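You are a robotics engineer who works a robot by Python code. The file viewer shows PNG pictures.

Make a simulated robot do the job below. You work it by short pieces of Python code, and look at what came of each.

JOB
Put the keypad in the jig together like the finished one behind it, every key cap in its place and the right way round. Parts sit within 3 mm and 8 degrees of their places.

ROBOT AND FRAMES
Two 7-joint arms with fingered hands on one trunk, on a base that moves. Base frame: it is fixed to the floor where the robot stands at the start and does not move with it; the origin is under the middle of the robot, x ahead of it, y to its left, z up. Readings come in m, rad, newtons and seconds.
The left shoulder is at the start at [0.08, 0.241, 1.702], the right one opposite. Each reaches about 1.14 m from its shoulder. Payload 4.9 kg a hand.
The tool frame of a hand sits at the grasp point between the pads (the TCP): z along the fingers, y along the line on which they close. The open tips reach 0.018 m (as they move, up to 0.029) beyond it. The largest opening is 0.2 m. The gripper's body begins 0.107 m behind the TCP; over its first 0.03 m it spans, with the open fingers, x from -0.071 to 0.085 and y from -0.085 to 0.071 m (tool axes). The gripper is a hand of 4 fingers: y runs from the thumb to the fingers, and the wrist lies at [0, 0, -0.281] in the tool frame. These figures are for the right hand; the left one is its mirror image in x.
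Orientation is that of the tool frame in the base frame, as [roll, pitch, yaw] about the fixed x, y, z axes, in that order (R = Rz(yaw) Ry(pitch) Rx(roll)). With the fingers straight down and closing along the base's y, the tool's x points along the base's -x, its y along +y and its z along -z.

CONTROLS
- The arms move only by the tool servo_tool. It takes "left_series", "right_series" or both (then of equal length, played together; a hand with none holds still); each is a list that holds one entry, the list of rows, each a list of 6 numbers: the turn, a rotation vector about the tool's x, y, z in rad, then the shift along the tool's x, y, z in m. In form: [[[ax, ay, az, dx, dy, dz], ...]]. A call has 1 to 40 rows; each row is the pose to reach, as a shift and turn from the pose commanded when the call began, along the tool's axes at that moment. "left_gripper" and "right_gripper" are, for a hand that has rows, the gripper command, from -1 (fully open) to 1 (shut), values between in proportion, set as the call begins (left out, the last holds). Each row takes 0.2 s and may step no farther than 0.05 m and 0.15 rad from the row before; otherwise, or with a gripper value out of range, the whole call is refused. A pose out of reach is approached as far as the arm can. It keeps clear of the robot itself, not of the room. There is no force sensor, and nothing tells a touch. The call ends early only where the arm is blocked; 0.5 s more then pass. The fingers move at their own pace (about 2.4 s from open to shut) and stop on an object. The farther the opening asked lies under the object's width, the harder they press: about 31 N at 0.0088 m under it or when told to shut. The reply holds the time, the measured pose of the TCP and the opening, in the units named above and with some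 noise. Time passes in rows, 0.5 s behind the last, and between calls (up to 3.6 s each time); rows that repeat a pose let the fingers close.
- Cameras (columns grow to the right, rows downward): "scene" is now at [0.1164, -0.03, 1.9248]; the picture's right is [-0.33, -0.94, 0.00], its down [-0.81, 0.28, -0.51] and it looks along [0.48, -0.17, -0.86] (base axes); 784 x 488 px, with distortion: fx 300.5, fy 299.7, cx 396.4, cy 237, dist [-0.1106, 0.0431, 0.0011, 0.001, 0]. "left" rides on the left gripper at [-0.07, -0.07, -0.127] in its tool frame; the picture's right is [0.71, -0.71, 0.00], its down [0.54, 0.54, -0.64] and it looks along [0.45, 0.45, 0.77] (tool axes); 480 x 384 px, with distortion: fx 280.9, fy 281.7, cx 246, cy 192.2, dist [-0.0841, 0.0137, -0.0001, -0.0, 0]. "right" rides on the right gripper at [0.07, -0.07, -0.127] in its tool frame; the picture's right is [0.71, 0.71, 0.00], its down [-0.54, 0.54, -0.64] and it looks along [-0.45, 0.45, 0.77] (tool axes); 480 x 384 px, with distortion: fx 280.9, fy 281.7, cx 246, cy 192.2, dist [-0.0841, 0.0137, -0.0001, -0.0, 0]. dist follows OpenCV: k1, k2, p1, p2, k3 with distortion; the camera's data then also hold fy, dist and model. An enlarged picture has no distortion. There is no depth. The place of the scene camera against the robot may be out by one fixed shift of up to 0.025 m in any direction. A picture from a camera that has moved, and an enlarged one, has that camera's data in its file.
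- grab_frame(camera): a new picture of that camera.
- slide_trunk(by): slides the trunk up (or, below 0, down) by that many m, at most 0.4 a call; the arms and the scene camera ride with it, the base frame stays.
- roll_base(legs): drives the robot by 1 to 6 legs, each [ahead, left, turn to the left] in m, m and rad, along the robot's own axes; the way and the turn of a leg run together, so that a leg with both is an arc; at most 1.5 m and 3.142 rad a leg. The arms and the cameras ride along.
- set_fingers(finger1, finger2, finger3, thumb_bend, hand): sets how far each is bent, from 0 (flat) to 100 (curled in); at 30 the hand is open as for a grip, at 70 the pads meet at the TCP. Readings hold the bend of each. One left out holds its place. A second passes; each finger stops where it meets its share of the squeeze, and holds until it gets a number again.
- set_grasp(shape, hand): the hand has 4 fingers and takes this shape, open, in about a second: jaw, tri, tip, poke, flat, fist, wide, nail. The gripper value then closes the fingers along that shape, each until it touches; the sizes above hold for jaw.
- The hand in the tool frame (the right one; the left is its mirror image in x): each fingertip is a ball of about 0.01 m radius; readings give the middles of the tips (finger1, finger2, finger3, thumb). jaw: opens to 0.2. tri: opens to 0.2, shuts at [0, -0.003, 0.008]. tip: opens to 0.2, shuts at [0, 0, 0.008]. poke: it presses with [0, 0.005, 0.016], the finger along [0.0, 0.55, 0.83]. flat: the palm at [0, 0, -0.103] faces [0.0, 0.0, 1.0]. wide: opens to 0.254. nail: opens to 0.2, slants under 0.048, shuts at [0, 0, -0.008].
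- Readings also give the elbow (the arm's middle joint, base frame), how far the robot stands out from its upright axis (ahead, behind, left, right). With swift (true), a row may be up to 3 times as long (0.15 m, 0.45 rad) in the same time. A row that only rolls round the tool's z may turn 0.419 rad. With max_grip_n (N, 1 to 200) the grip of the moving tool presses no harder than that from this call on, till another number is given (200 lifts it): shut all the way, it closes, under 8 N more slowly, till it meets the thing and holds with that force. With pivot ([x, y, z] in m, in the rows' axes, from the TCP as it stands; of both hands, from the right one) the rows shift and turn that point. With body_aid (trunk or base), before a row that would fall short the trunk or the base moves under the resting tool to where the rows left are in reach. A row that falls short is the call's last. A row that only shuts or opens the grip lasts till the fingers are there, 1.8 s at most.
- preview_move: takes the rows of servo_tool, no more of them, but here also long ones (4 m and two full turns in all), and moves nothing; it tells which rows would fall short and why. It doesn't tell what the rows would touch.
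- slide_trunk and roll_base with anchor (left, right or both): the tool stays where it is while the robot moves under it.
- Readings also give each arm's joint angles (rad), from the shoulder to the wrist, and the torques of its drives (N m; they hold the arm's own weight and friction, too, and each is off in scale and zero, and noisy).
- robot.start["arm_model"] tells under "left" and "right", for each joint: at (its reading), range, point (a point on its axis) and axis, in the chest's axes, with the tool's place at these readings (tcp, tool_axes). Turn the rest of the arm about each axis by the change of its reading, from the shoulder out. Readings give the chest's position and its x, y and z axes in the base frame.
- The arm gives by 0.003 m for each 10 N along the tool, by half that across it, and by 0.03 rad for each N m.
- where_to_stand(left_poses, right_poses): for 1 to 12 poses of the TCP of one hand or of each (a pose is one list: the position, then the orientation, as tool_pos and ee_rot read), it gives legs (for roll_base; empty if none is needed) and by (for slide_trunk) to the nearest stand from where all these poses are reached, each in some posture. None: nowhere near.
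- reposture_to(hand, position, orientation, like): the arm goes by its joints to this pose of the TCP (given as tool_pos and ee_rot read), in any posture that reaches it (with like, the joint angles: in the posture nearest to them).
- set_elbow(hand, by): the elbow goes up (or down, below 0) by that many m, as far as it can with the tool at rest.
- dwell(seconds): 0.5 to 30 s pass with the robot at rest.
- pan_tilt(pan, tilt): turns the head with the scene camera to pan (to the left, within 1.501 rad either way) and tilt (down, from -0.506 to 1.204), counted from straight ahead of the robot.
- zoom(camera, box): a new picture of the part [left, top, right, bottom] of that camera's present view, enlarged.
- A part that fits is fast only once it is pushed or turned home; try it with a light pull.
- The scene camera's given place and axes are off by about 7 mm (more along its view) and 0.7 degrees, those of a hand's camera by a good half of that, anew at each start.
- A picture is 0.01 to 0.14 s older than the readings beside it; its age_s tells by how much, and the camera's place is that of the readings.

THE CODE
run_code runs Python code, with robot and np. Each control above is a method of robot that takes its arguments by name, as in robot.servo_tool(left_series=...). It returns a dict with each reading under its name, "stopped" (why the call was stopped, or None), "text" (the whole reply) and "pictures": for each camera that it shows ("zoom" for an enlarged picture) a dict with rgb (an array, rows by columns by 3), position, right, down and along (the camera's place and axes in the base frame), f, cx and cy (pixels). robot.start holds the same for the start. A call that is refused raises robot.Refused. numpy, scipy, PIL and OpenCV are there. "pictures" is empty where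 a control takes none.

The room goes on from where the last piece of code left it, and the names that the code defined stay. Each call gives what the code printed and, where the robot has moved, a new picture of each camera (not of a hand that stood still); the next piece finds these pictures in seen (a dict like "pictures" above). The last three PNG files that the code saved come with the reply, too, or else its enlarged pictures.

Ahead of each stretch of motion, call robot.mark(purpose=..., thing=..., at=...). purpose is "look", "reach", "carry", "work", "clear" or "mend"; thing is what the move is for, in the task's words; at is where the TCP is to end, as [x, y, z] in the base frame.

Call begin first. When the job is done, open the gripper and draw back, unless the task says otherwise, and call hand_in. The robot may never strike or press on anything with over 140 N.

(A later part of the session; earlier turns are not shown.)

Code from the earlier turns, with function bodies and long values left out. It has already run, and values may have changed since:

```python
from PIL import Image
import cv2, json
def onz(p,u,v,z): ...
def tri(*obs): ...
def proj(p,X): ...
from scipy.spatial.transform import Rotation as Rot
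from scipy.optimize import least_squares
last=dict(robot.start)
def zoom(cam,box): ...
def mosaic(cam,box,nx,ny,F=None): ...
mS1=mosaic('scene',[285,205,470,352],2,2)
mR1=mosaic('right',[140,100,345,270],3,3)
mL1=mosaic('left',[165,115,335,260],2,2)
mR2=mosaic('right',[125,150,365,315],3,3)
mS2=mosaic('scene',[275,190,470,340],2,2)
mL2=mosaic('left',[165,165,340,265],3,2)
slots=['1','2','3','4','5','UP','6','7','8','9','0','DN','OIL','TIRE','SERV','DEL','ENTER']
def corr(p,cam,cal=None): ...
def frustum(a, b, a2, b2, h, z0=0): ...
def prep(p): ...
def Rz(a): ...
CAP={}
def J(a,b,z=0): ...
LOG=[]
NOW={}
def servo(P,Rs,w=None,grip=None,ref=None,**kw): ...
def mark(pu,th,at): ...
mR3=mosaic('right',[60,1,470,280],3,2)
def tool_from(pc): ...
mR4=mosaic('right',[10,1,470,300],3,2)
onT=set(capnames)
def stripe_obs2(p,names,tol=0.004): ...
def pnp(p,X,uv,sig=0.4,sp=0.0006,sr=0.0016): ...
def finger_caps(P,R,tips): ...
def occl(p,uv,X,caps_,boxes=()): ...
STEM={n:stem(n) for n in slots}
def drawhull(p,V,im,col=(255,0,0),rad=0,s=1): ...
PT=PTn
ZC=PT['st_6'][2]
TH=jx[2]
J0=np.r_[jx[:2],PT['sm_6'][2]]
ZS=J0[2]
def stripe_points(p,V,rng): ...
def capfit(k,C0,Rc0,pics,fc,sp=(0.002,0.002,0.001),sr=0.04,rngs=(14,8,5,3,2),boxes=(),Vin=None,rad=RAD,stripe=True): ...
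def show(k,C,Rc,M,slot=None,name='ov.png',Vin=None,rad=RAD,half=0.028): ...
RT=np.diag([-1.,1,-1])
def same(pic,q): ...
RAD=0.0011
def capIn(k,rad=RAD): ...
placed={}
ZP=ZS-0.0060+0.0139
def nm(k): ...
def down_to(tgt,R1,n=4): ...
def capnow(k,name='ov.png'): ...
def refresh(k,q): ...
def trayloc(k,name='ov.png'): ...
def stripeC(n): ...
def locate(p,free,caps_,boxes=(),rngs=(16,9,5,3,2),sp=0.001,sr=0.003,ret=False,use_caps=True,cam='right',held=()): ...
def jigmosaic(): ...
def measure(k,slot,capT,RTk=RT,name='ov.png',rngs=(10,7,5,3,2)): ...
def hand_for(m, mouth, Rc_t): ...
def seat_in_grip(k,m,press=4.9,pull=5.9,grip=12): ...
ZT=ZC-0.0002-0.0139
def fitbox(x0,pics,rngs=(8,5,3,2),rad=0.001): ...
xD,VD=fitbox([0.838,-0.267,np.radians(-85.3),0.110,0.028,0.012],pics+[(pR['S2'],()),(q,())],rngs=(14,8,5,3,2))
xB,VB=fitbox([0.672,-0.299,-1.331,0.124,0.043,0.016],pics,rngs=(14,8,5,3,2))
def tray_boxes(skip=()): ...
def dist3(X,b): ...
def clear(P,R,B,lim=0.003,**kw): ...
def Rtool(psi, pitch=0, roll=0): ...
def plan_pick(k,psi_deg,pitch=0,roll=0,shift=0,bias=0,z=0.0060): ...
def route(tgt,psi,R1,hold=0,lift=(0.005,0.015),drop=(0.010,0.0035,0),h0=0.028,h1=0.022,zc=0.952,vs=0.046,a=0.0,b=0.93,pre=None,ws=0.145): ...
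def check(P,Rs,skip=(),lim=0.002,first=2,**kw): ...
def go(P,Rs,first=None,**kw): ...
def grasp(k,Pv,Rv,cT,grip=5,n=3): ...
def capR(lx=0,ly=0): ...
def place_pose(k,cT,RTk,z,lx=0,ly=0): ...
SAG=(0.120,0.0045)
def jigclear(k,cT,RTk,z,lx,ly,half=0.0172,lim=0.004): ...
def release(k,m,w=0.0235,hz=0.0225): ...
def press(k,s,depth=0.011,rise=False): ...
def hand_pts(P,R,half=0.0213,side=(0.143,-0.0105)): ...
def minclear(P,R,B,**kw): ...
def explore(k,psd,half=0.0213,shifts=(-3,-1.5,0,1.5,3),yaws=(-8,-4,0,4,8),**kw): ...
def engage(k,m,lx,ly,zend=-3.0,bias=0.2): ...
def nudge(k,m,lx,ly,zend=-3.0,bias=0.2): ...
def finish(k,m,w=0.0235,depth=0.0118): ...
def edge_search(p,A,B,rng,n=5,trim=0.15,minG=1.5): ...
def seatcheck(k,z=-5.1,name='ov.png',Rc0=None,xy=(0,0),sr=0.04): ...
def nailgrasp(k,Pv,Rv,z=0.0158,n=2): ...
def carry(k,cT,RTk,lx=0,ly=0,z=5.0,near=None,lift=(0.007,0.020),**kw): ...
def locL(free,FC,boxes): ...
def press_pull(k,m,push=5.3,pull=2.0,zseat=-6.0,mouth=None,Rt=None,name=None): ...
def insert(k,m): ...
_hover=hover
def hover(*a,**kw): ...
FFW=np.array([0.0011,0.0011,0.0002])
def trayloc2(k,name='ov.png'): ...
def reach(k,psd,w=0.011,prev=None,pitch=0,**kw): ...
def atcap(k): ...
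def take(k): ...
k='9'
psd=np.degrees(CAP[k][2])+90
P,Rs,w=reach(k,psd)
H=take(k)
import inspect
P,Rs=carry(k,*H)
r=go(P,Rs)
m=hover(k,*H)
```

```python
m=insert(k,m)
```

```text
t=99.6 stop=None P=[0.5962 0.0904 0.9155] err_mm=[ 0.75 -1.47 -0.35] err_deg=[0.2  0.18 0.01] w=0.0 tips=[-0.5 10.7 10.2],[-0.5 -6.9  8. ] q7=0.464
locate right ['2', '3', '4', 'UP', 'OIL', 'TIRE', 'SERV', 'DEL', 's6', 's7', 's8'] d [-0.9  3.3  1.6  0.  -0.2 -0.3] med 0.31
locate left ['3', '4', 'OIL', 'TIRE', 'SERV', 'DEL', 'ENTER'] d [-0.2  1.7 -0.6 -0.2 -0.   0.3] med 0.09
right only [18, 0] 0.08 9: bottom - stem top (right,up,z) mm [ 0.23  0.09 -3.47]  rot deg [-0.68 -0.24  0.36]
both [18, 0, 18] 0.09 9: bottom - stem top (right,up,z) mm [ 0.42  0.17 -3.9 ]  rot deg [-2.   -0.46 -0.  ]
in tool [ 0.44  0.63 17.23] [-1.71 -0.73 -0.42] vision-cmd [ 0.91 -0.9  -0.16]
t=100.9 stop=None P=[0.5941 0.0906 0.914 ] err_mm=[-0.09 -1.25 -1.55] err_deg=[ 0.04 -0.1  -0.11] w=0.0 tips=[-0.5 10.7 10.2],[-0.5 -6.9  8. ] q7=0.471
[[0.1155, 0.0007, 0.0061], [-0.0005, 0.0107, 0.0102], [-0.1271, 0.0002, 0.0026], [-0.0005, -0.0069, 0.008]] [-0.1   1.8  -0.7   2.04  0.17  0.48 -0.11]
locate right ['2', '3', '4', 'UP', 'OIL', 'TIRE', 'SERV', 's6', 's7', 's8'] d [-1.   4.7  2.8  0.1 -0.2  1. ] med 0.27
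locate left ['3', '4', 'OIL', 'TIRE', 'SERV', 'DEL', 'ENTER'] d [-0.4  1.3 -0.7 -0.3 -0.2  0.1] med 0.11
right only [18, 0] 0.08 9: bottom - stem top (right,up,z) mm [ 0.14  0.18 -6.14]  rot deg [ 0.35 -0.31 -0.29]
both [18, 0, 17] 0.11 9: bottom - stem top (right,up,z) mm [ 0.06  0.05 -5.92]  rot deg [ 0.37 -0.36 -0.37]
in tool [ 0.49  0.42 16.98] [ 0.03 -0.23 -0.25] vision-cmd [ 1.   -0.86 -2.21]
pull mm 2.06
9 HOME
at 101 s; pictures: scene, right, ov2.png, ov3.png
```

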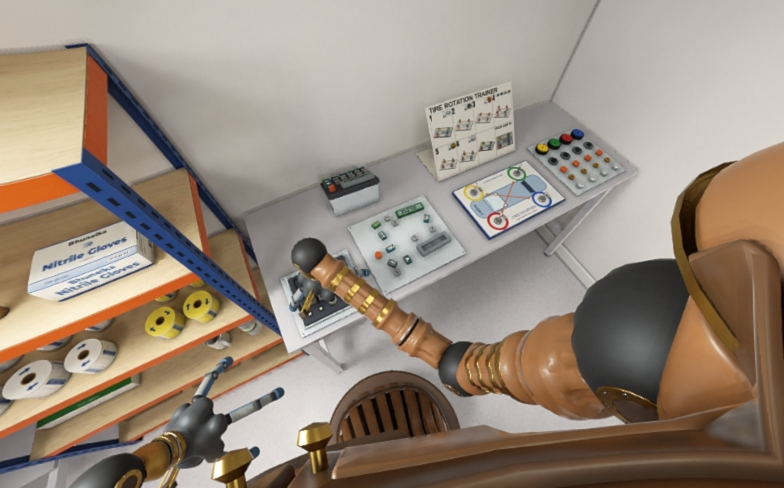

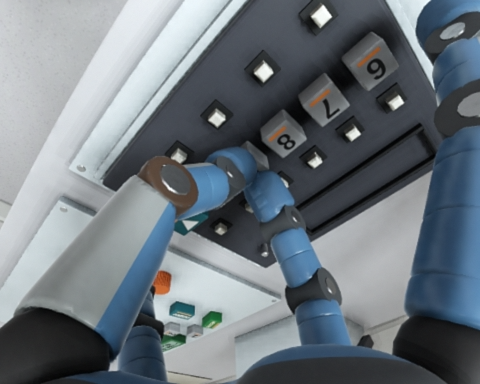

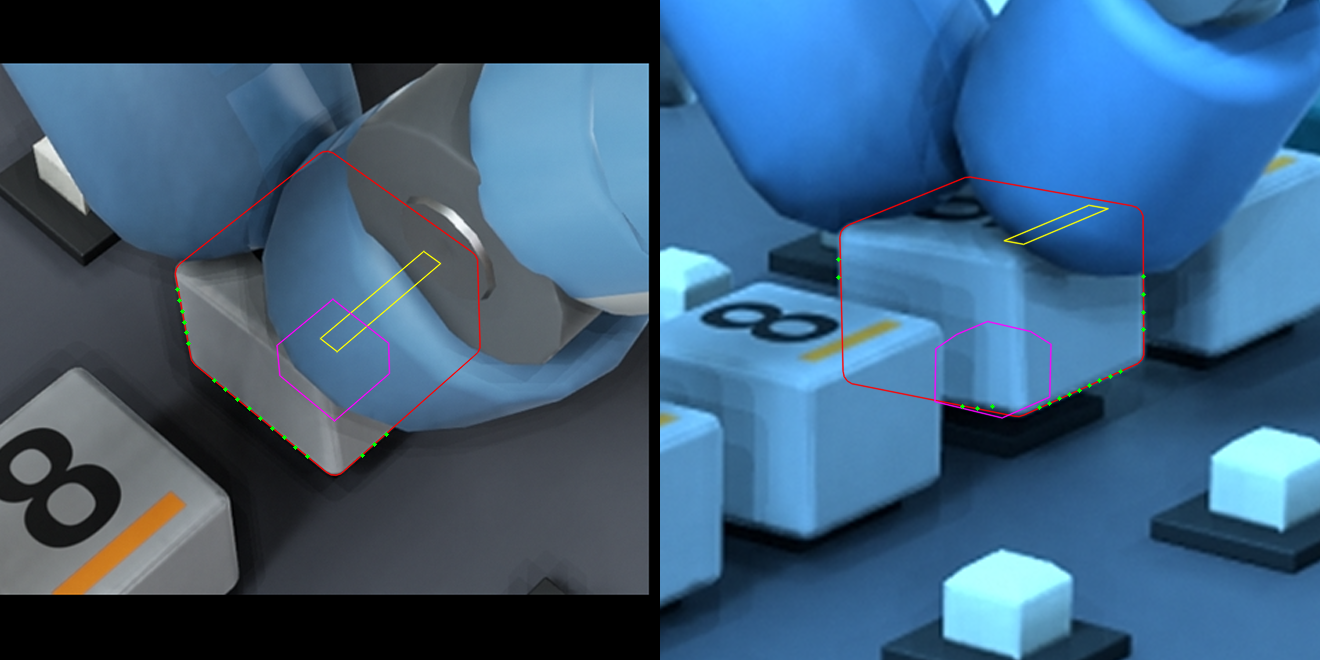

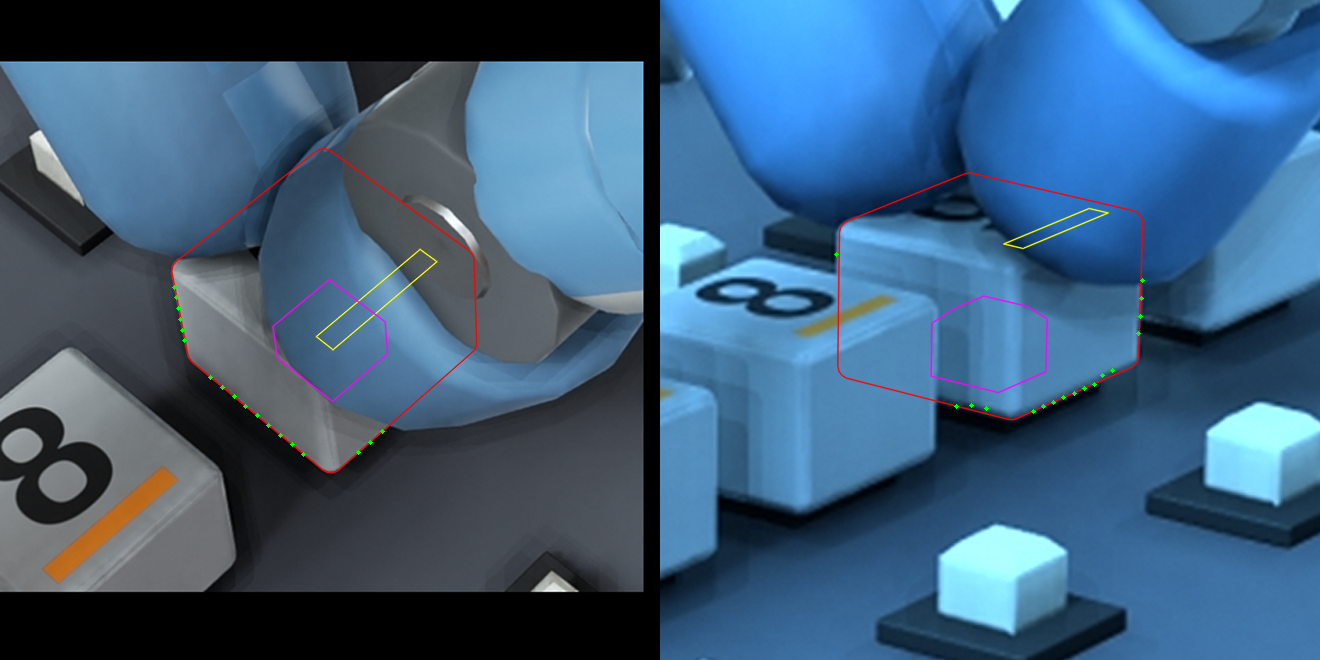

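```python
import os
m9=m
pk_R=same(mosaic('right',[240,95,470,290],3,3),m['qR'])
pl=robot.grab_frame(camera='left')['pictures']['left']
X=np.array([J(-0.015,0.055,ZS),J(-0.015,0.11,ZS),J(0.165,0.055,ZS),J(0.165,0.11,ZS)])
print(proj(corr(pl,'left'),X))
uv=proj(corr(pl,'left'),X);l,t=uv.min(0)-15;r_,b=uv.max(0)+15
pk_L=same(mosaic('left',[l,t,r_,b],2,2),m['qL'])
print(pk_R['rgb'].shape,pk_L['rgb'].shape)
def gam(im,g=0.6): return (255*(im/255.)**g).astype(np.uint8)
Image.fromarray(gam(pk_R['rgb'])).save('ov.png');Image.fromarray(gam(pk_L['rgb'][::-1,::-1])).save('ov2.png')
```

```text
[[294.3567 219.427 ]
 [314.445  225.3168]
 [236.2494 240.745 ]
 [255.2024 244.5746]]
(1152, 1376, 3) (620, 943, 3)
at 101 s; pictures: ov.png, ov2.png
```

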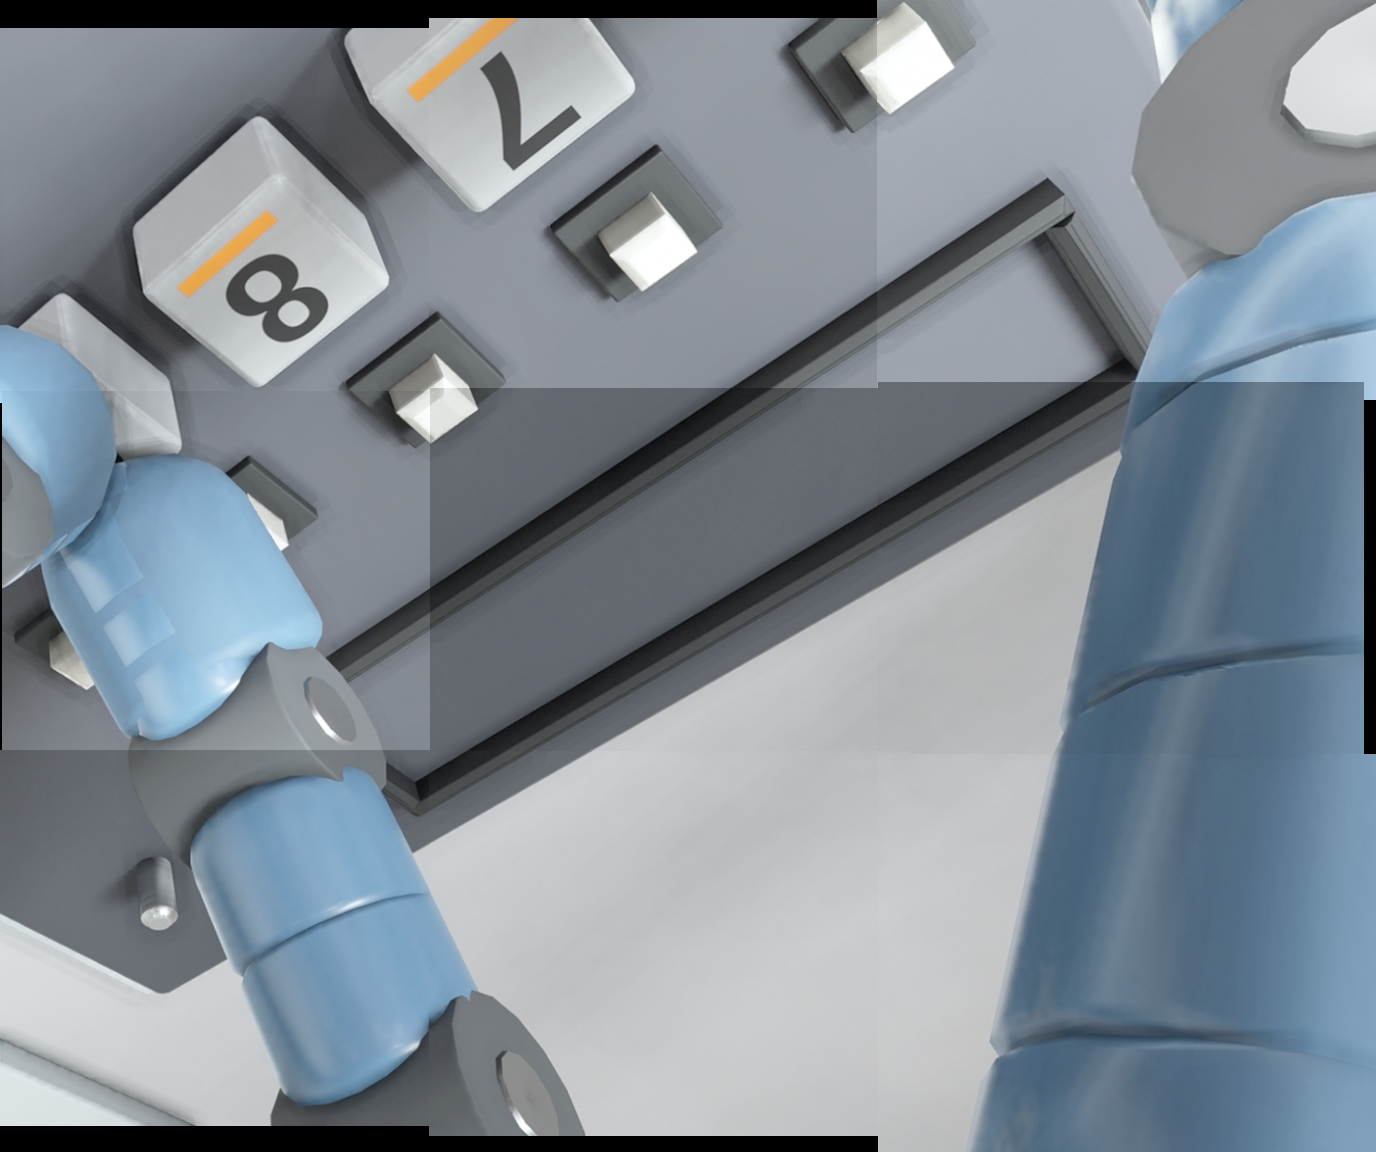

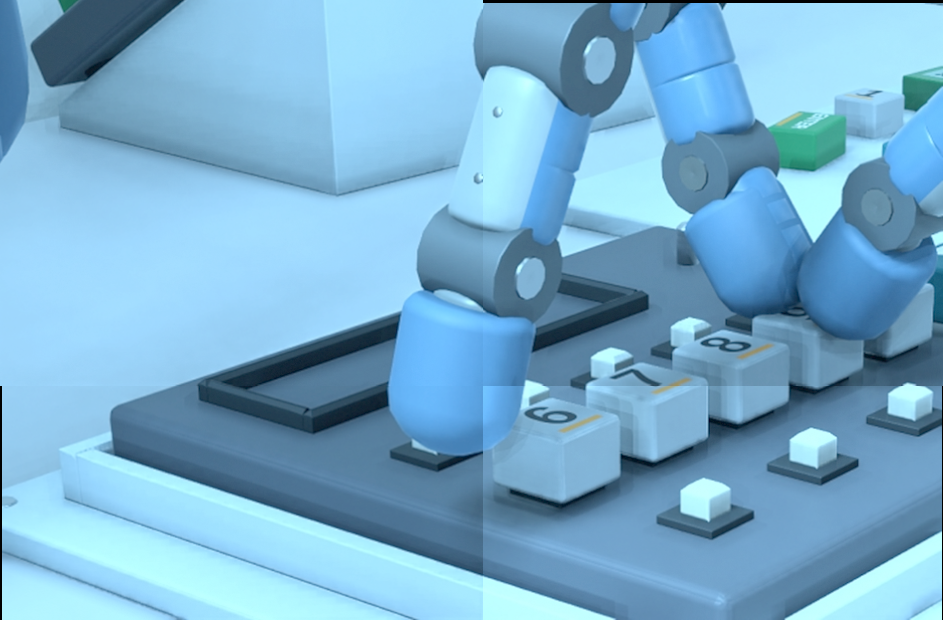

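View /workdir/runs/start0/model_rect.png

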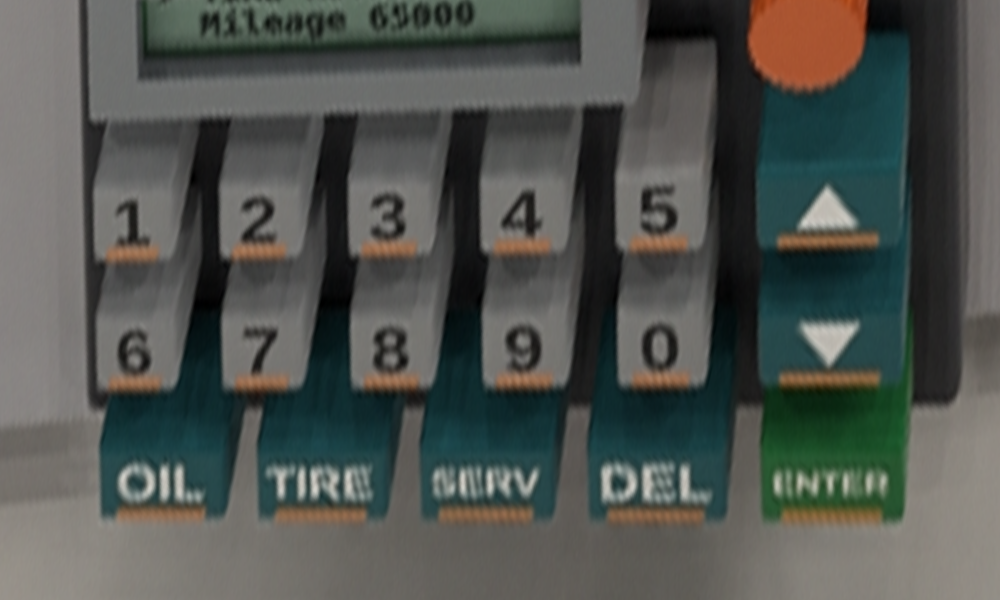

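```python
def Ji(X): return ((np.array(X)-np.r_[J0[:2],ZS])@Rz(TH)*1000).round(2)
HL,WL=pk_L['rgb'].shape[:2]
def fl(u,v): return WL-1-u,HL-1-v
print('FL outer bottom',[Ji(x) if i==0 else x for i,x in enumerate(tri((pk_R,1048,178),(pk_L,*fl(314,432))))])
for n,(u,v) in dict(BL=(199,402),FL=(314,432),FR=(649,307)).items(): print('L',n,Ji(onz(pk_L,*fl(u,v),ZS-0.0076)))
for n,(u,v) in dict(FL=(1048,178),innerBR=(418,781),innerBL=(1119,358)).items(): print('R',n,Ji(onz(pk_R,u,v,ZS-0.0076)))
print('shaft top',[Ji(x) if i==0 else x for i,x in enumerate(tri((pk_R,159,915),(pk_L,*fl(686,226))))],Ji(PT['shaft']))
print({n:Ji(STEM[n]) for n in slots})
def crop(p,c,half,s):
    A=np.array([[s,0,half*s-s*c[0]],[0,s,half*s-s*c[1]]]);q=dict(p);q.pop('fl',None);q['f']=p['f']*s;q['cx']=A[0]@[p['cx'],p['cy'],1];q['cy']=A[1]@[p['cx'],p['cy'],1]
    q={k_:q[k_] for k_ in('f','cx','cy','position','right','down','along')};q['rgb']=cv2.warpAffine(p['rgb'],A,(int(2*half*s),)*2,flags=cv2.INTER_CUBIC);return q
pr=corr(NOW['pic'],'right')
u,v=proj(pr,J(-0.003,0.07,ZS-0.005))[0];gA=same(zoom('right',[u-40,v-32,u+40,v+32]),m9['qR'])
u,v=proj(pr,J(0.108,0.095,ZS-0.005))[0];gB=same(zoom('right',[u-40,v-32,u+40,v+32]),m9['qR'])
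Image.fromarray(np.hstack([cv2.resize(gam(g['rgb'],0.5),None,fx=1.6,fy=1.6,interpolation=cv2.INTER_CUBIC) for g in(gA,gB)])).save('ov.png')
print(os.listdir('pics')[-5:])
```

```text
FL outer bottom [array([-6.47, 64.34, -7.72]), [8.13790320224696e-05, 8.137903202249624e-05]]
L BL [-8.81 98.6  -7.6 ]
L FL [-6.78 63.92 -7.6 ]
L FR [109.68  64.41  -7.6 ]
R FL [-6.48 64.33 -7.6 ]
R innerBR [106.14  98.18  -7.6 ]
R innerBL [-2.97 97.41 -7.6 ]
shaft top [array([149.01,  82.99,   1.68]), [0.00031578570599093673, 0.00031578570599085753]] [149.71  82.76   2.07]
{'1': array([ 0., 34.,  0.]), '2': array([29.38, 34.  ,  0.  ]), '3': array([58.76, 34.  ,  0.  ]), '4': array([88.14, 34.  ,  0.  ]), '5': array([117.52,  34.  ,   0.  ]), 'UP': array([152.83,  34.  ,   0.  ]), '6': array([0., 0., 0.]), '7': array([29.38,  0.  ,  0.  ]), '8': array([58.76,  0.  ,  0.  ]), '9': array([88.14, -0.  ,  0.  ]), '0': array([117.52,  -0.  ,   0.  ]), 'DN': array([152.83,  -0.  ,   0.  ]), 'OIL': array([  5.59, -34.  ,   0.  ]), 'TIRE': array([ 42.4, -34. ,   0. ]), 'SERV': array([ 79.21, -34.  ,   0.  ]), 'DEL': array([116.02, -34.  ,   0.  ]), 'ENTER': array([152.83, -34.  ,   0.  ])}
['545_zoom.json', '542_zoom.png', '017_right.png', '238_right.png', '564_zoom.json']
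at 101 s; pictures: ov.png
```

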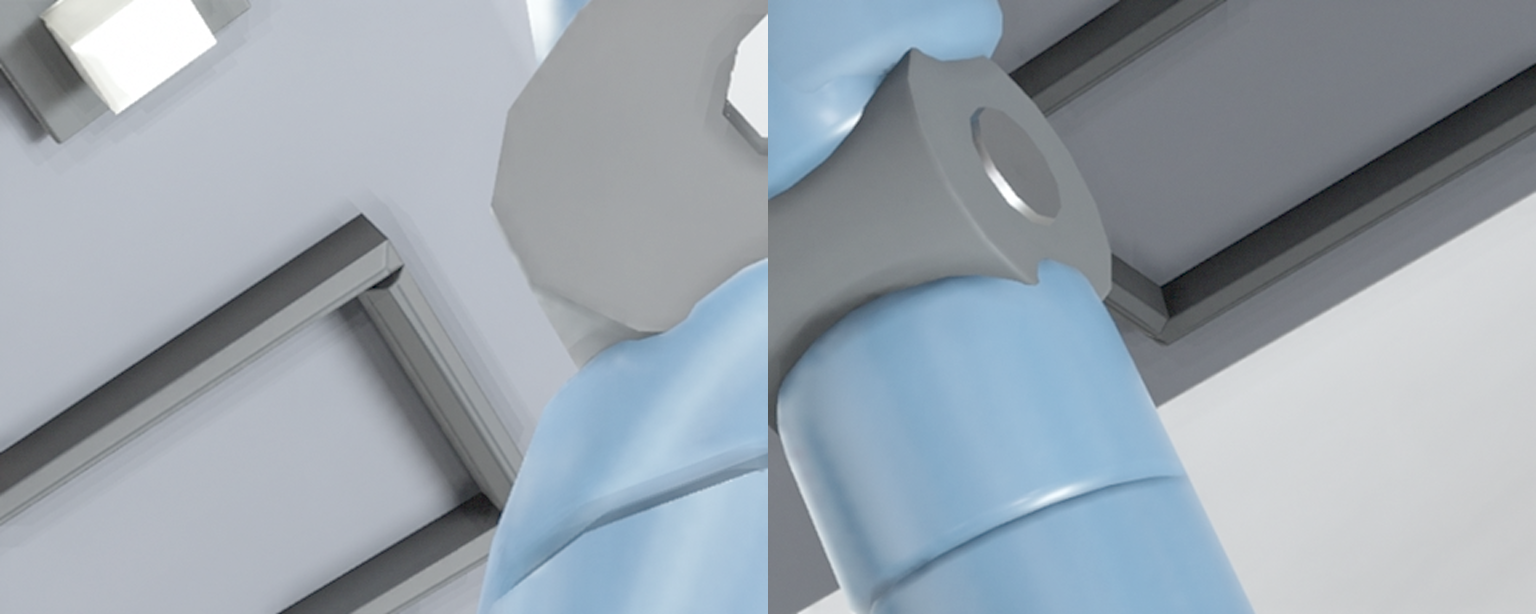

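View /workdir/runs/start0/mR2.png

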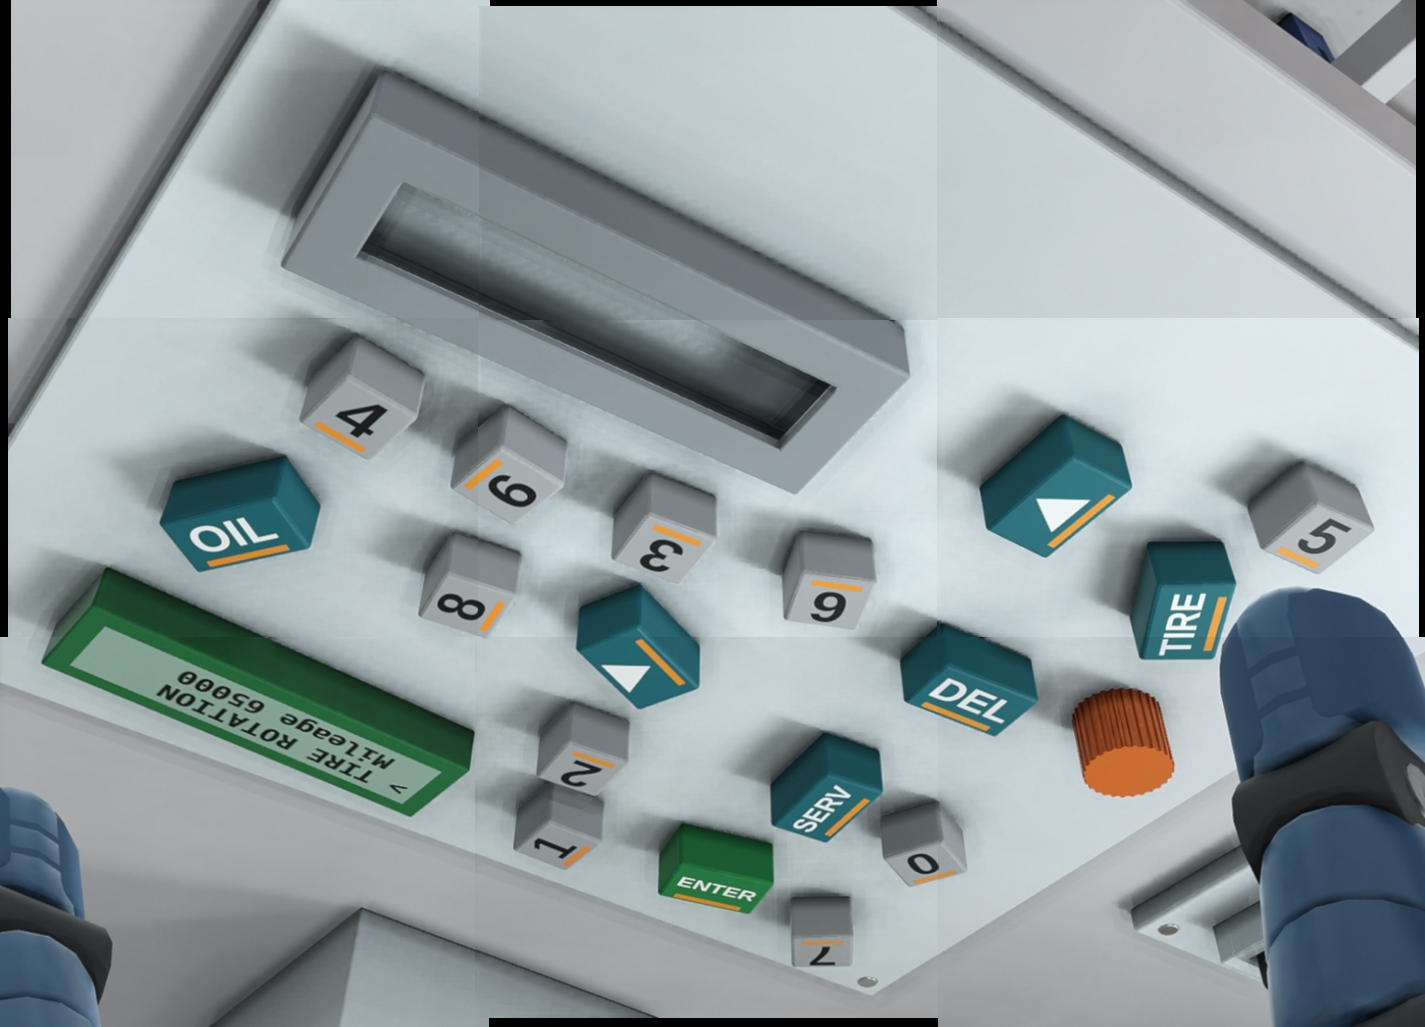

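```python
pics_={'mR1':('right',mR1),'mR2':('right',mR2),'mR3':('right',mR3),'mR4':('right',mR4),'mS1':('scene',mS1),'mS2':('scene',mS2),'mL1':('left',mL1),'mL2':('left',mL2)}
tiles=[];CR={}
for n,(cam,p_) in pics_.items():
    q_=corr(p_,cam);X=np.r_[xD[:2],ZT+0.008];u,v=proj(q_,X)[0];Hh,Ww=p_['rgb'].shape[:2];d=(X-q_['position'])@q_['along']
    print(n,round(u),round(v),Ww,Hh,round(d,3),round(q_['f']/d/1000,2),'px/mm')
    if 0<u<Ww and 0<v<Hh and d>0:
        half=0.07*q_['f']/d;c=crop(q_,(u,v),half,350/half);c['rgb']=cv2.resize(c['rgb'],(700,700));CR[n]=c;tiles.append(c['rgb'])
print(list(CR))
while len(tiles)%2: tiles.append(np.zeros_like(tiles[0]))
Image.fromarray(np.vstack([np.hstack(tiles[i:i+2]) for i in range(0,len(tiles),2)])).save('ov.png')
print(xD,xB)
for l in LOG[-12:]: print(l[0],np.round(np.array(l[8])[[1,3]]*1000,1).tolist())
```

```text
mR1 303 728 1381 1126 0.511 3.54 px/mm
mR2 271 706 1425 1027 0.421 3.81 px/mm
mR3 668 608 1244 773 0.265 2.7 px/mm
mR4 779 665 1269 773 0.226 2.94 px/mm
mS1 900 154 1389 964 1.249 1.51 px/mm
mS2 942 140 1407 966 1.149 1.62 px/mm
mL1 266 578 919 756 0.988 1.45 px/mm
mL2 369 704 1346 754 0.939 2.19 px/mm
['mR1', 'mR2', 'mR3', 'mR4', 'mS1', 'mS2', 'mL1', 'mL2']
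[ 0.8376 -0.2678 -1.4691  0.1099  0.0257  0.0132] [ 0.6725 -0.2994 -1.3464  0.1236  0.0449  0.0154]
77.3 [[0.2, 10.1, 8.8], [0.5, -8.2, 8.1]]
81.9 [[-0.4, 15.9, 8.1], [0.4, -14.5, 8.9]]
82.8 [[-0.4, 10.0, 8.6], [0.3, -8.9, 8.0]]
83.7 [[0.1, 10.6, 8.6], [0.0, -8.0, 8.4]]
87.1 [[0.1, 10.6, 8.6], [-0.2, -6.5, 7.7]]
88.2 [[0.1, 10.6, 8.6], [-0.2, -6.5, 7.7]]
89.6 [[0.1, 10.6, 8.6], [-0.2, -6.5, 7.7]]
94.0 [[-0.1, 14.8, 7.6], [0.5, -15.0, 7.8]]
94.9 [[-0.3, 10.2, 9.0], [0.1, -7.5, 8.9]]
98.5 [[-0.5, 10.7, 10.2], [-0.5, -6.9, 8.0]]
99.6 [[-0.5, 10.7, 10.2], [-0.5, -6.9, 8.0]]
100.9 [[-0.5, 10.7, 10.2], [-0.5, -6.9, 8.0]]
at 101 s; pictures: none, as the robot has not moved
```

View /workdir/runs/start0/ov.png

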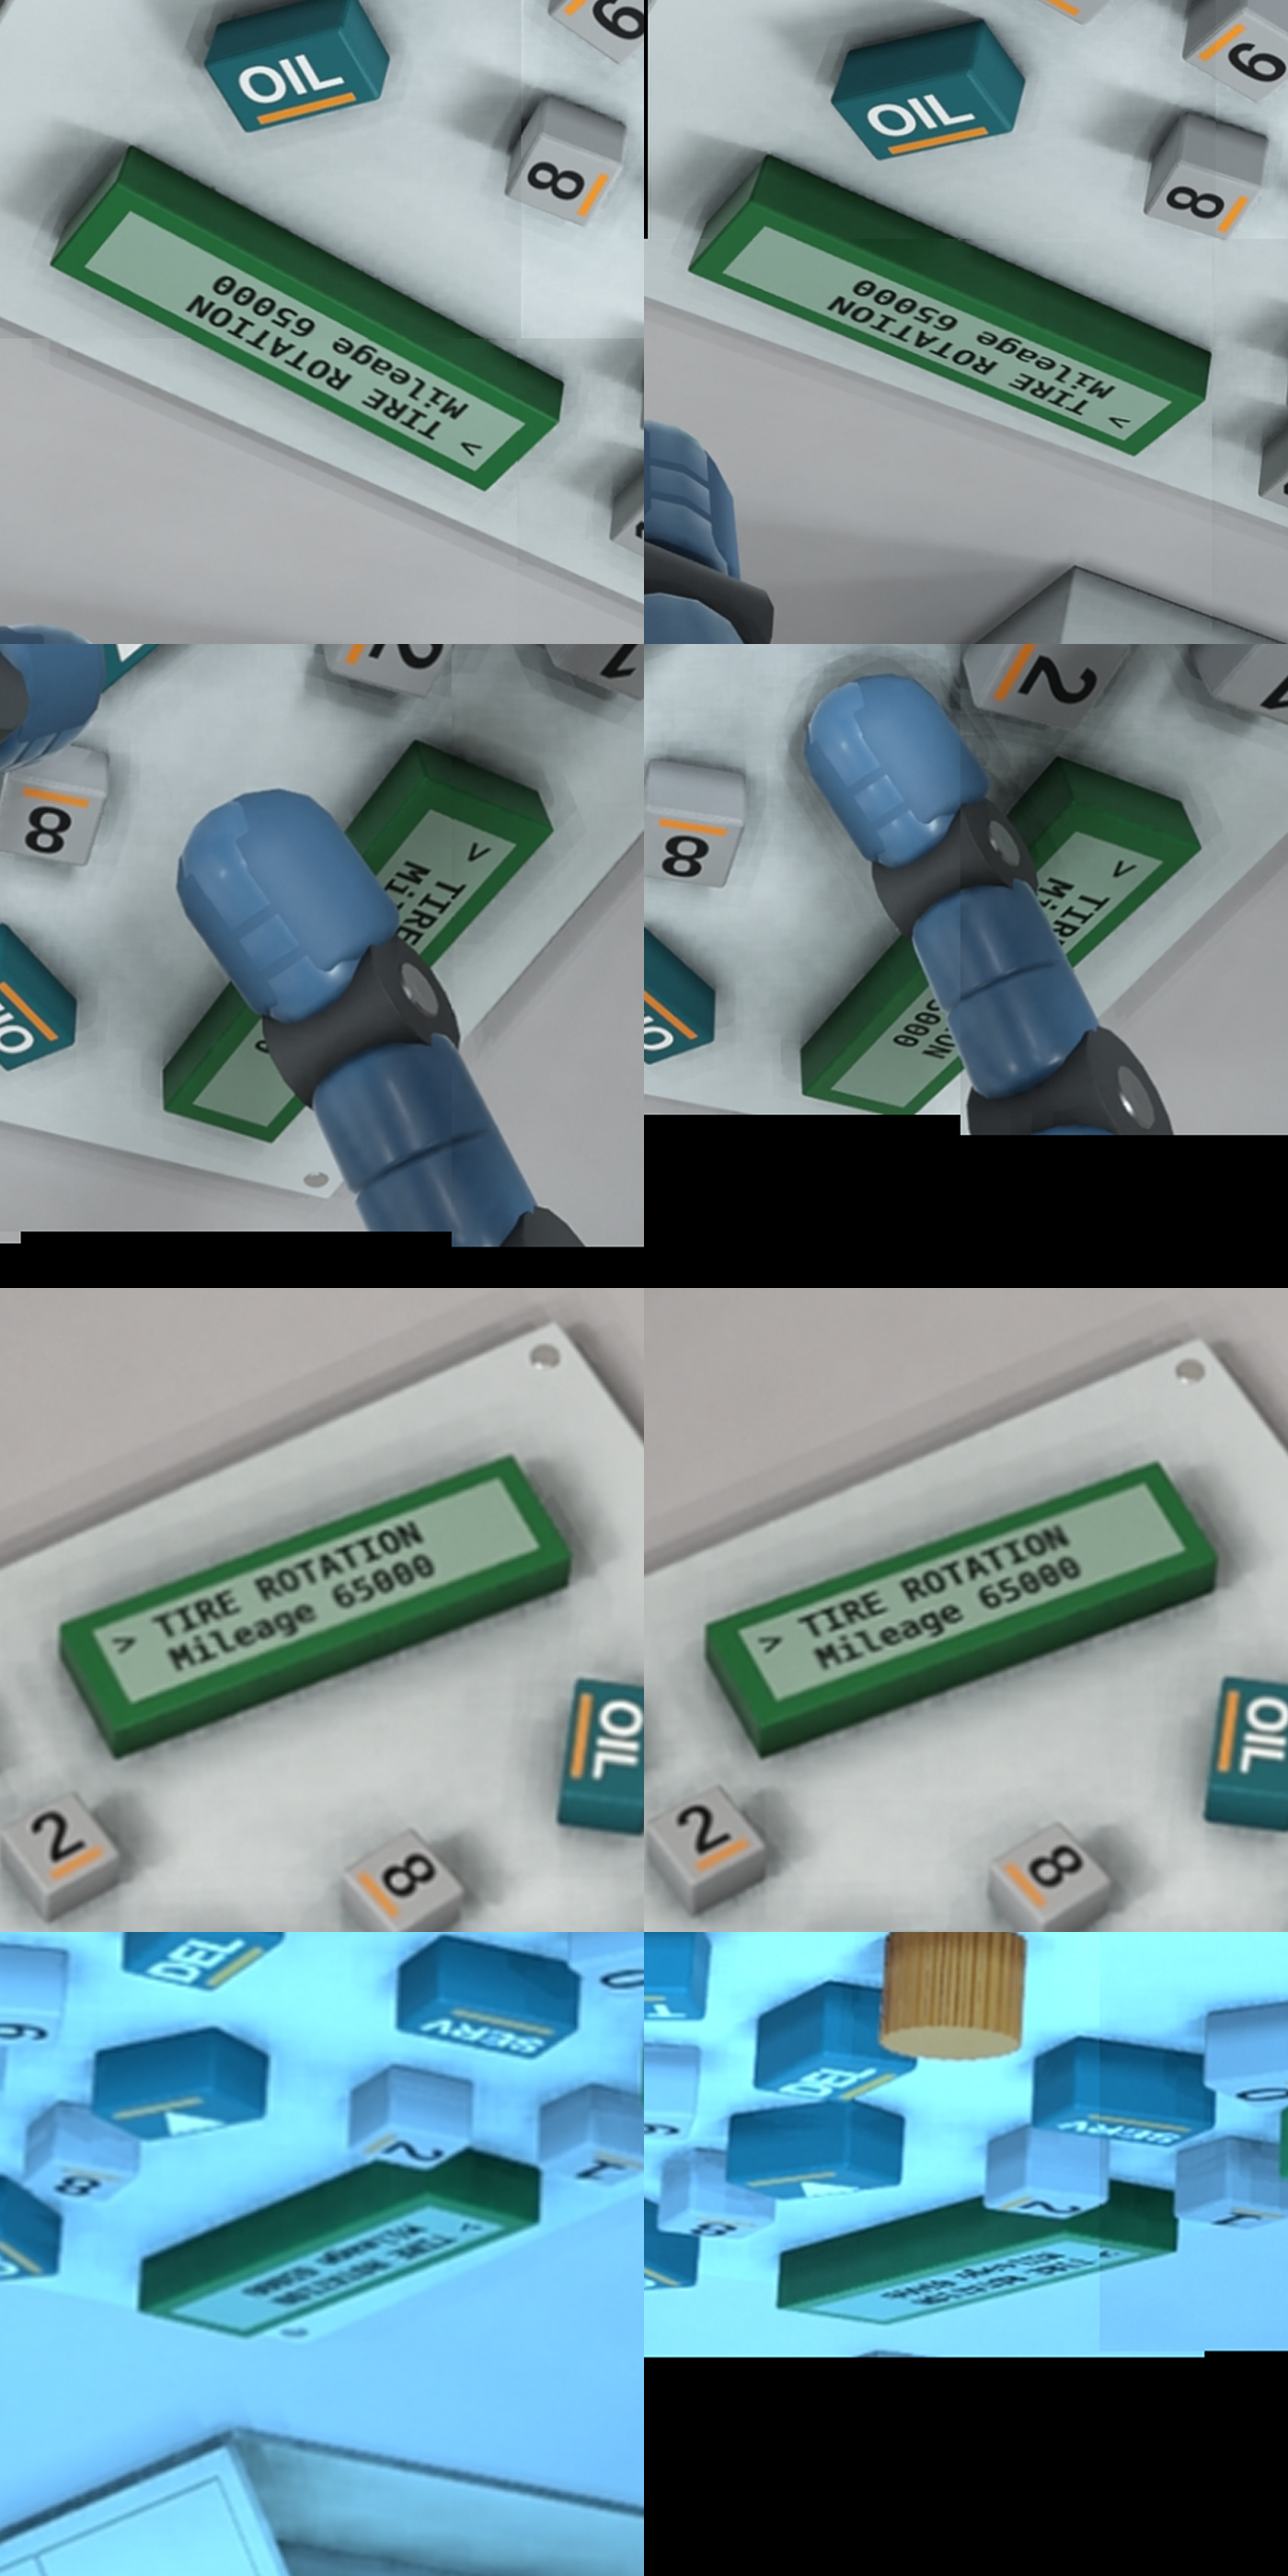

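```python
def green(p):
    a=p['rgb'].astype(np.float32)+8;g=(a[...,1]-a[...,0])/(a[...,1]+a[...,0]);bl=np.clip((a[...,2]-a[...,1])/(a[...,1]+a[...,2]),0,1)
    g=np.clip((g-3*bl)*500,0,230)+10;q={k_:p[k_] for k_ in('f','cx','cy','position','right','down','along')};q['rgb']=np.repeat(g[...,None],3,2).astype(np.uint8);return q
s_=700/644
obs=[('mR1',{(1,-1,0):(131,146),(1,1,1):(51,264),(-1,1,1):(485,491),(-1,-1,1):(559,421),(-1,-1,0):(563,382)}),
     ('mR2',{(1,-1,0):(767-644,154),(1,1,1):(688-644,270),(-1,1,1):(1134-644,456),(-1,-1,1):(1205-644,398),(-1,-1,0):(1211-644,352)}),
     ('mR3',{(-1,-1,0):(416,740-644),(-1,1,0):(539,792-644),(-1,1,1):(553,829-644),(1,1,1):(272,1142-644),(1,-1,1):(165,1110-644),(1,-1,0):(163,1071-644)}),
     ('mS2',{(1,1,1):(1159-644,1461-1288),(-1,1,1):(706-644,1626-1288),(-1,-1,0):(763-644,1758-1288),(1,-1,0):(1215-644,1588-1288)})]
def dcorner(x,c): return np.array([x[0],x[1],ZT])+Rz(x[2])@np.array([c[0]*x[3]/2,c[1]*x[4]/2,c[2]*x[5]])
def f_(x): 
    r=[]
    for i,(n,o) in enumerate(obs):
        for c,uv in o.items(): r+=list((proj(CR[n],dcorner(x,c))[0]+x[6+2*i:8+2*i]-np.array(uv)*s_)*(0.4 if n=='mS2' else 1))
    return np.r_[r,x[6:]/2.5]
s=least_squares(f_,np.r_[xD,np.zeros(8)],x_scale='jac');xD=s.x[:6].copy();print(xD[:2],np.degrees(xD[2]),xD[3:]*1000,s.x[6:].round(1),np.abs(s.fun).max())
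for uv in [(131,211),(85,266),(476,471),(525,424)]:
    X=onz(CR['mR1'],uv[0]*s_-s.x[6],uv[1]*s_-s.x[7],ZT+xD[5]);print(((X-[xD[0],xD[1],0])@Rz(xD[2])*1000).round(1))
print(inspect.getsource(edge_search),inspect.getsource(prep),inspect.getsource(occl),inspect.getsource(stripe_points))
```

```text
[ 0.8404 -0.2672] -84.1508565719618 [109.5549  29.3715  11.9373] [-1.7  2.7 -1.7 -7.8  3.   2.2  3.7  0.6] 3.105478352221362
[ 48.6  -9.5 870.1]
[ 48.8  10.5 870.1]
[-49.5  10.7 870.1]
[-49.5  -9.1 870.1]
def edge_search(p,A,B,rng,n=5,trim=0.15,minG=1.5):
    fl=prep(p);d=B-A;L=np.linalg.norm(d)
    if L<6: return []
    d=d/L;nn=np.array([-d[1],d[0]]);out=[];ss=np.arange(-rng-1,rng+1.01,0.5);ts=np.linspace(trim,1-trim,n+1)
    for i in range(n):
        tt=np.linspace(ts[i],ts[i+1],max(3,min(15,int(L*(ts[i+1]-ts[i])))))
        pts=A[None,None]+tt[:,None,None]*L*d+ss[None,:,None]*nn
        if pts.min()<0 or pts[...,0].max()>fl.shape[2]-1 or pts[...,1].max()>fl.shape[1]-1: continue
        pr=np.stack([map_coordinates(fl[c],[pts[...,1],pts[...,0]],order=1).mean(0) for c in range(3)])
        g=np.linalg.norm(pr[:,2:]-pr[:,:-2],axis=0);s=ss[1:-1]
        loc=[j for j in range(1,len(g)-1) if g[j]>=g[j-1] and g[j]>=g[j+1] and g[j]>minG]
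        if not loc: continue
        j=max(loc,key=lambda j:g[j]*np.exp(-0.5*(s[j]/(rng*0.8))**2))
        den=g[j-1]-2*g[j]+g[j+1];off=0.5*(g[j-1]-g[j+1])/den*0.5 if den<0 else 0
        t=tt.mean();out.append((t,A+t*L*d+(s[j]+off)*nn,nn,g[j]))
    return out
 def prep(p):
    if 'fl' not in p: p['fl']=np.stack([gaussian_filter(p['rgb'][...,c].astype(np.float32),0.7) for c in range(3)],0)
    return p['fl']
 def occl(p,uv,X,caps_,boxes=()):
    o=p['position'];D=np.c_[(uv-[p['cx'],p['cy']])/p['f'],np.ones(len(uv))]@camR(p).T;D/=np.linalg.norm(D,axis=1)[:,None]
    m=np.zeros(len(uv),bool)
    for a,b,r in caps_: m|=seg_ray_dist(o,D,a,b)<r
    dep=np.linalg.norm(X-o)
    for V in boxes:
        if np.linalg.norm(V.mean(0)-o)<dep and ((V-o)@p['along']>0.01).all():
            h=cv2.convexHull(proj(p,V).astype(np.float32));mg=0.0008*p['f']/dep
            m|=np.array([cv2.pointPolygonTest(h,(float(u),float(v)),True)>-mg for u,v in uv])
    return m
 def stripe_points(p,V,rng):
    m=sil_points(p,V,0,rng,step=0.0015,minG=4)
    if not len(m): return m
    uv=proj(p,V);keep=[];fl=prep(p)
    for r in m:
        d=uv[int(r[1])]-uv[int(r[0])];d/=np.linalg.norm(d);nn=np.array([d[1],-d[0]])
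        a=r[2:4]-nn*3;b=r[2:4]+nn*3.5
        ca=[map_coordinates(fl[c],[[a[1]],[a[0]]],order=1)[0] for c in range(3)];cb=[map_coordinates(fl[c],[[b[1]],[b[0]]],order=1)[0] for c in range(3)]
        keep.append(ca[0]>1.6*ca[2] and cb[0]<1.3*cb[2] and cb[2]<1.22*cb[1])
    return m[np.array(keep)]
at 101 s; pictures: none, as the robot has not moved
```

```python
NAME_=dict(disp='display',bezel='display bezel',knob='knob')
DH=0.0122
def pick_pose(C,psd,z,pitch=0,bias=-0.6,shift=0):
    R1=Rtool(np.radians(psd),pitch,0);cT=np.array([shift/1000,bias/1000,z]);return C-R1@cT,R1,cT
Cd=np.r_[xD[:2],ZT+DH];psd=np.degrees(xD[2])+90
for pitch in (0,1,2,3):
    tgt,R1,cT=pick_pose(Cd,psd,0.0164,pitch)
    print(pitch,clear(tgt,R1,tray_boxes(['disp']),lim=0.006,half=0.0205),[clear(tgt,R1,tray_boxes(['disp']),lim=0.006,half=0.014,side=sd) for sd in((0.135,-0.004),(0.127,0.002),SAG,(0.115,0.006))])
print({n:(CAP[n][:2].round(3),np.degrees(CAP[n][2]).round(0)) for n in onT})
for l in LOG[-7:]: print(l[0],np.round(np.array(l[8])[[0,2]]*1000,1).tolist())
```

```text
0 [] [[], ['f1-ENTER:2.6'], ['f1-ENTER:4.7'], ['f1-1:3.9']]
1 [] [[], ['f1-ENTER:4.8'], [], ['f1-1:5.0']]
2 [] [[], [], [], []]
3 [] [[], [], [], []]
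{'4': (array([ 0.733, -0.317]), np.float64(93.0)), 'DEL': (array([ 0.703, -0.145]), np.float64(104.0)), '1': (array([ 0.83 , -0.174]), np.float64(-172.0)), '5': (array([ 0.606, -0.137]), np.float64(105.0)), 'UP': (array([ 0.642, -0.188]), np.float64(-169.0)), 'SERV': (array([ 0.763, -0.134]), np.float64(-164.0)), 'OIL': (array([ 0.783, -0.314]), np.float64(153.0)), '3': (array([ 0.716, -0.241]), np.float64(-74.0)), 'ENTER': (array([ 0.814, -0.126]), np.float64(113.0)), 'TIRE': (array([ 0.645, -0.133]), np.float64(-134.0)), '2': (array([ 0.8  , -0.194]), np.float64(-80.0))}
88.2 [[115.9, -0.5, 5.2], [-115.4, 0.1, 5.4]]
89.6 [[115.9, -0.5, 5.2], [-115.4, 0.1, 5.4]]
94.0 [[146.1, -0.5, -13.9], [-144.9, -0.2, -11.5]]
94.9 [[143.3, 0.9, -12.0], [-142.9, 1.0, -9.9]]
98.5 [[115.5, 0.7, 6.1], [-127.1, 0.2, 2.6]]
99.6 [[115.5, 0.7, 6.1], [-127.1, 0.2, 2.6]]
100.9 [[115.5, 0.7, 6.1], [-127.1, 0.2, 2.6]]
at 101 s; pictures: none, as the robot has not moved
```

```python
def rectV(a,b,z=0,c=(0,0)): return np.array([[-a/2,-b/2,z],[a/2,-b/2,z],[a/2,b/2,z],[-a/2,b/2,z]])+[c[0],c[1],0]
def boxV(a,b,h): return frustum(a,b,a,b,h,z0=-h)
DV=boxV(0.1090,0.0294,DH);SV=rectV(0.098,0.0200)
tgt,R1,cT=pick_pose(Cd,psd,0.0192);tgt=tgt+FFW
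P,Rs=route(tgt,np.radians(psd),R1,hold=2,lift=(0.004,0.013),h0=0.02,zc=0.958,drop=(0.009,0.003,0),h1=0.02)
check(P,Rs,skip=['disp'],lim=0.003,first=4,half=0.0205)
mark('reach','display',P[-1]);r=go(P,Rs,w=0.021)
q,Pv,Rv=trayloc2('disp',name='ov2.png')
gD=same(mosaic('right',[150,50,370,250],2,2),q);im=gD['rgb'].copy();Rd=Rz(xD[2])
drawhull(gD,DV@Rd.T+Cd,im);drawhull(gD,SV@Rd.T+Cd,im,col=(255,255,0));Image.fromarray(im).save('ov.png');print(r['right_fingertips'])
```

```text
18 rows; near: {}
every row is in reach
t=105.5 stop=None P=[ 0.8425 -0.2683  0.8905] err_mm=[ 0.43 -2.25  0.76] err_deg=[ 0.12 -0.28  0.  ] w=0.0214 tips=[ 0.2 20.8  7.5],[  0.2 -20.6   8.5] q7=-0.274
seen ['2', '1', '4'] off [] rms 0.21 vision-cmd [-0.96 -1.68  0.77]
[[0.1463, 0.0004, -0.0138], [0.0002, 0.0208, 0.0075], [-0.1457, -0.0003, -0.0125], [0.0002, -0.0206, 0.0085]]
at 106 s; pictures: scene, right, ov2.png, ov.png
```

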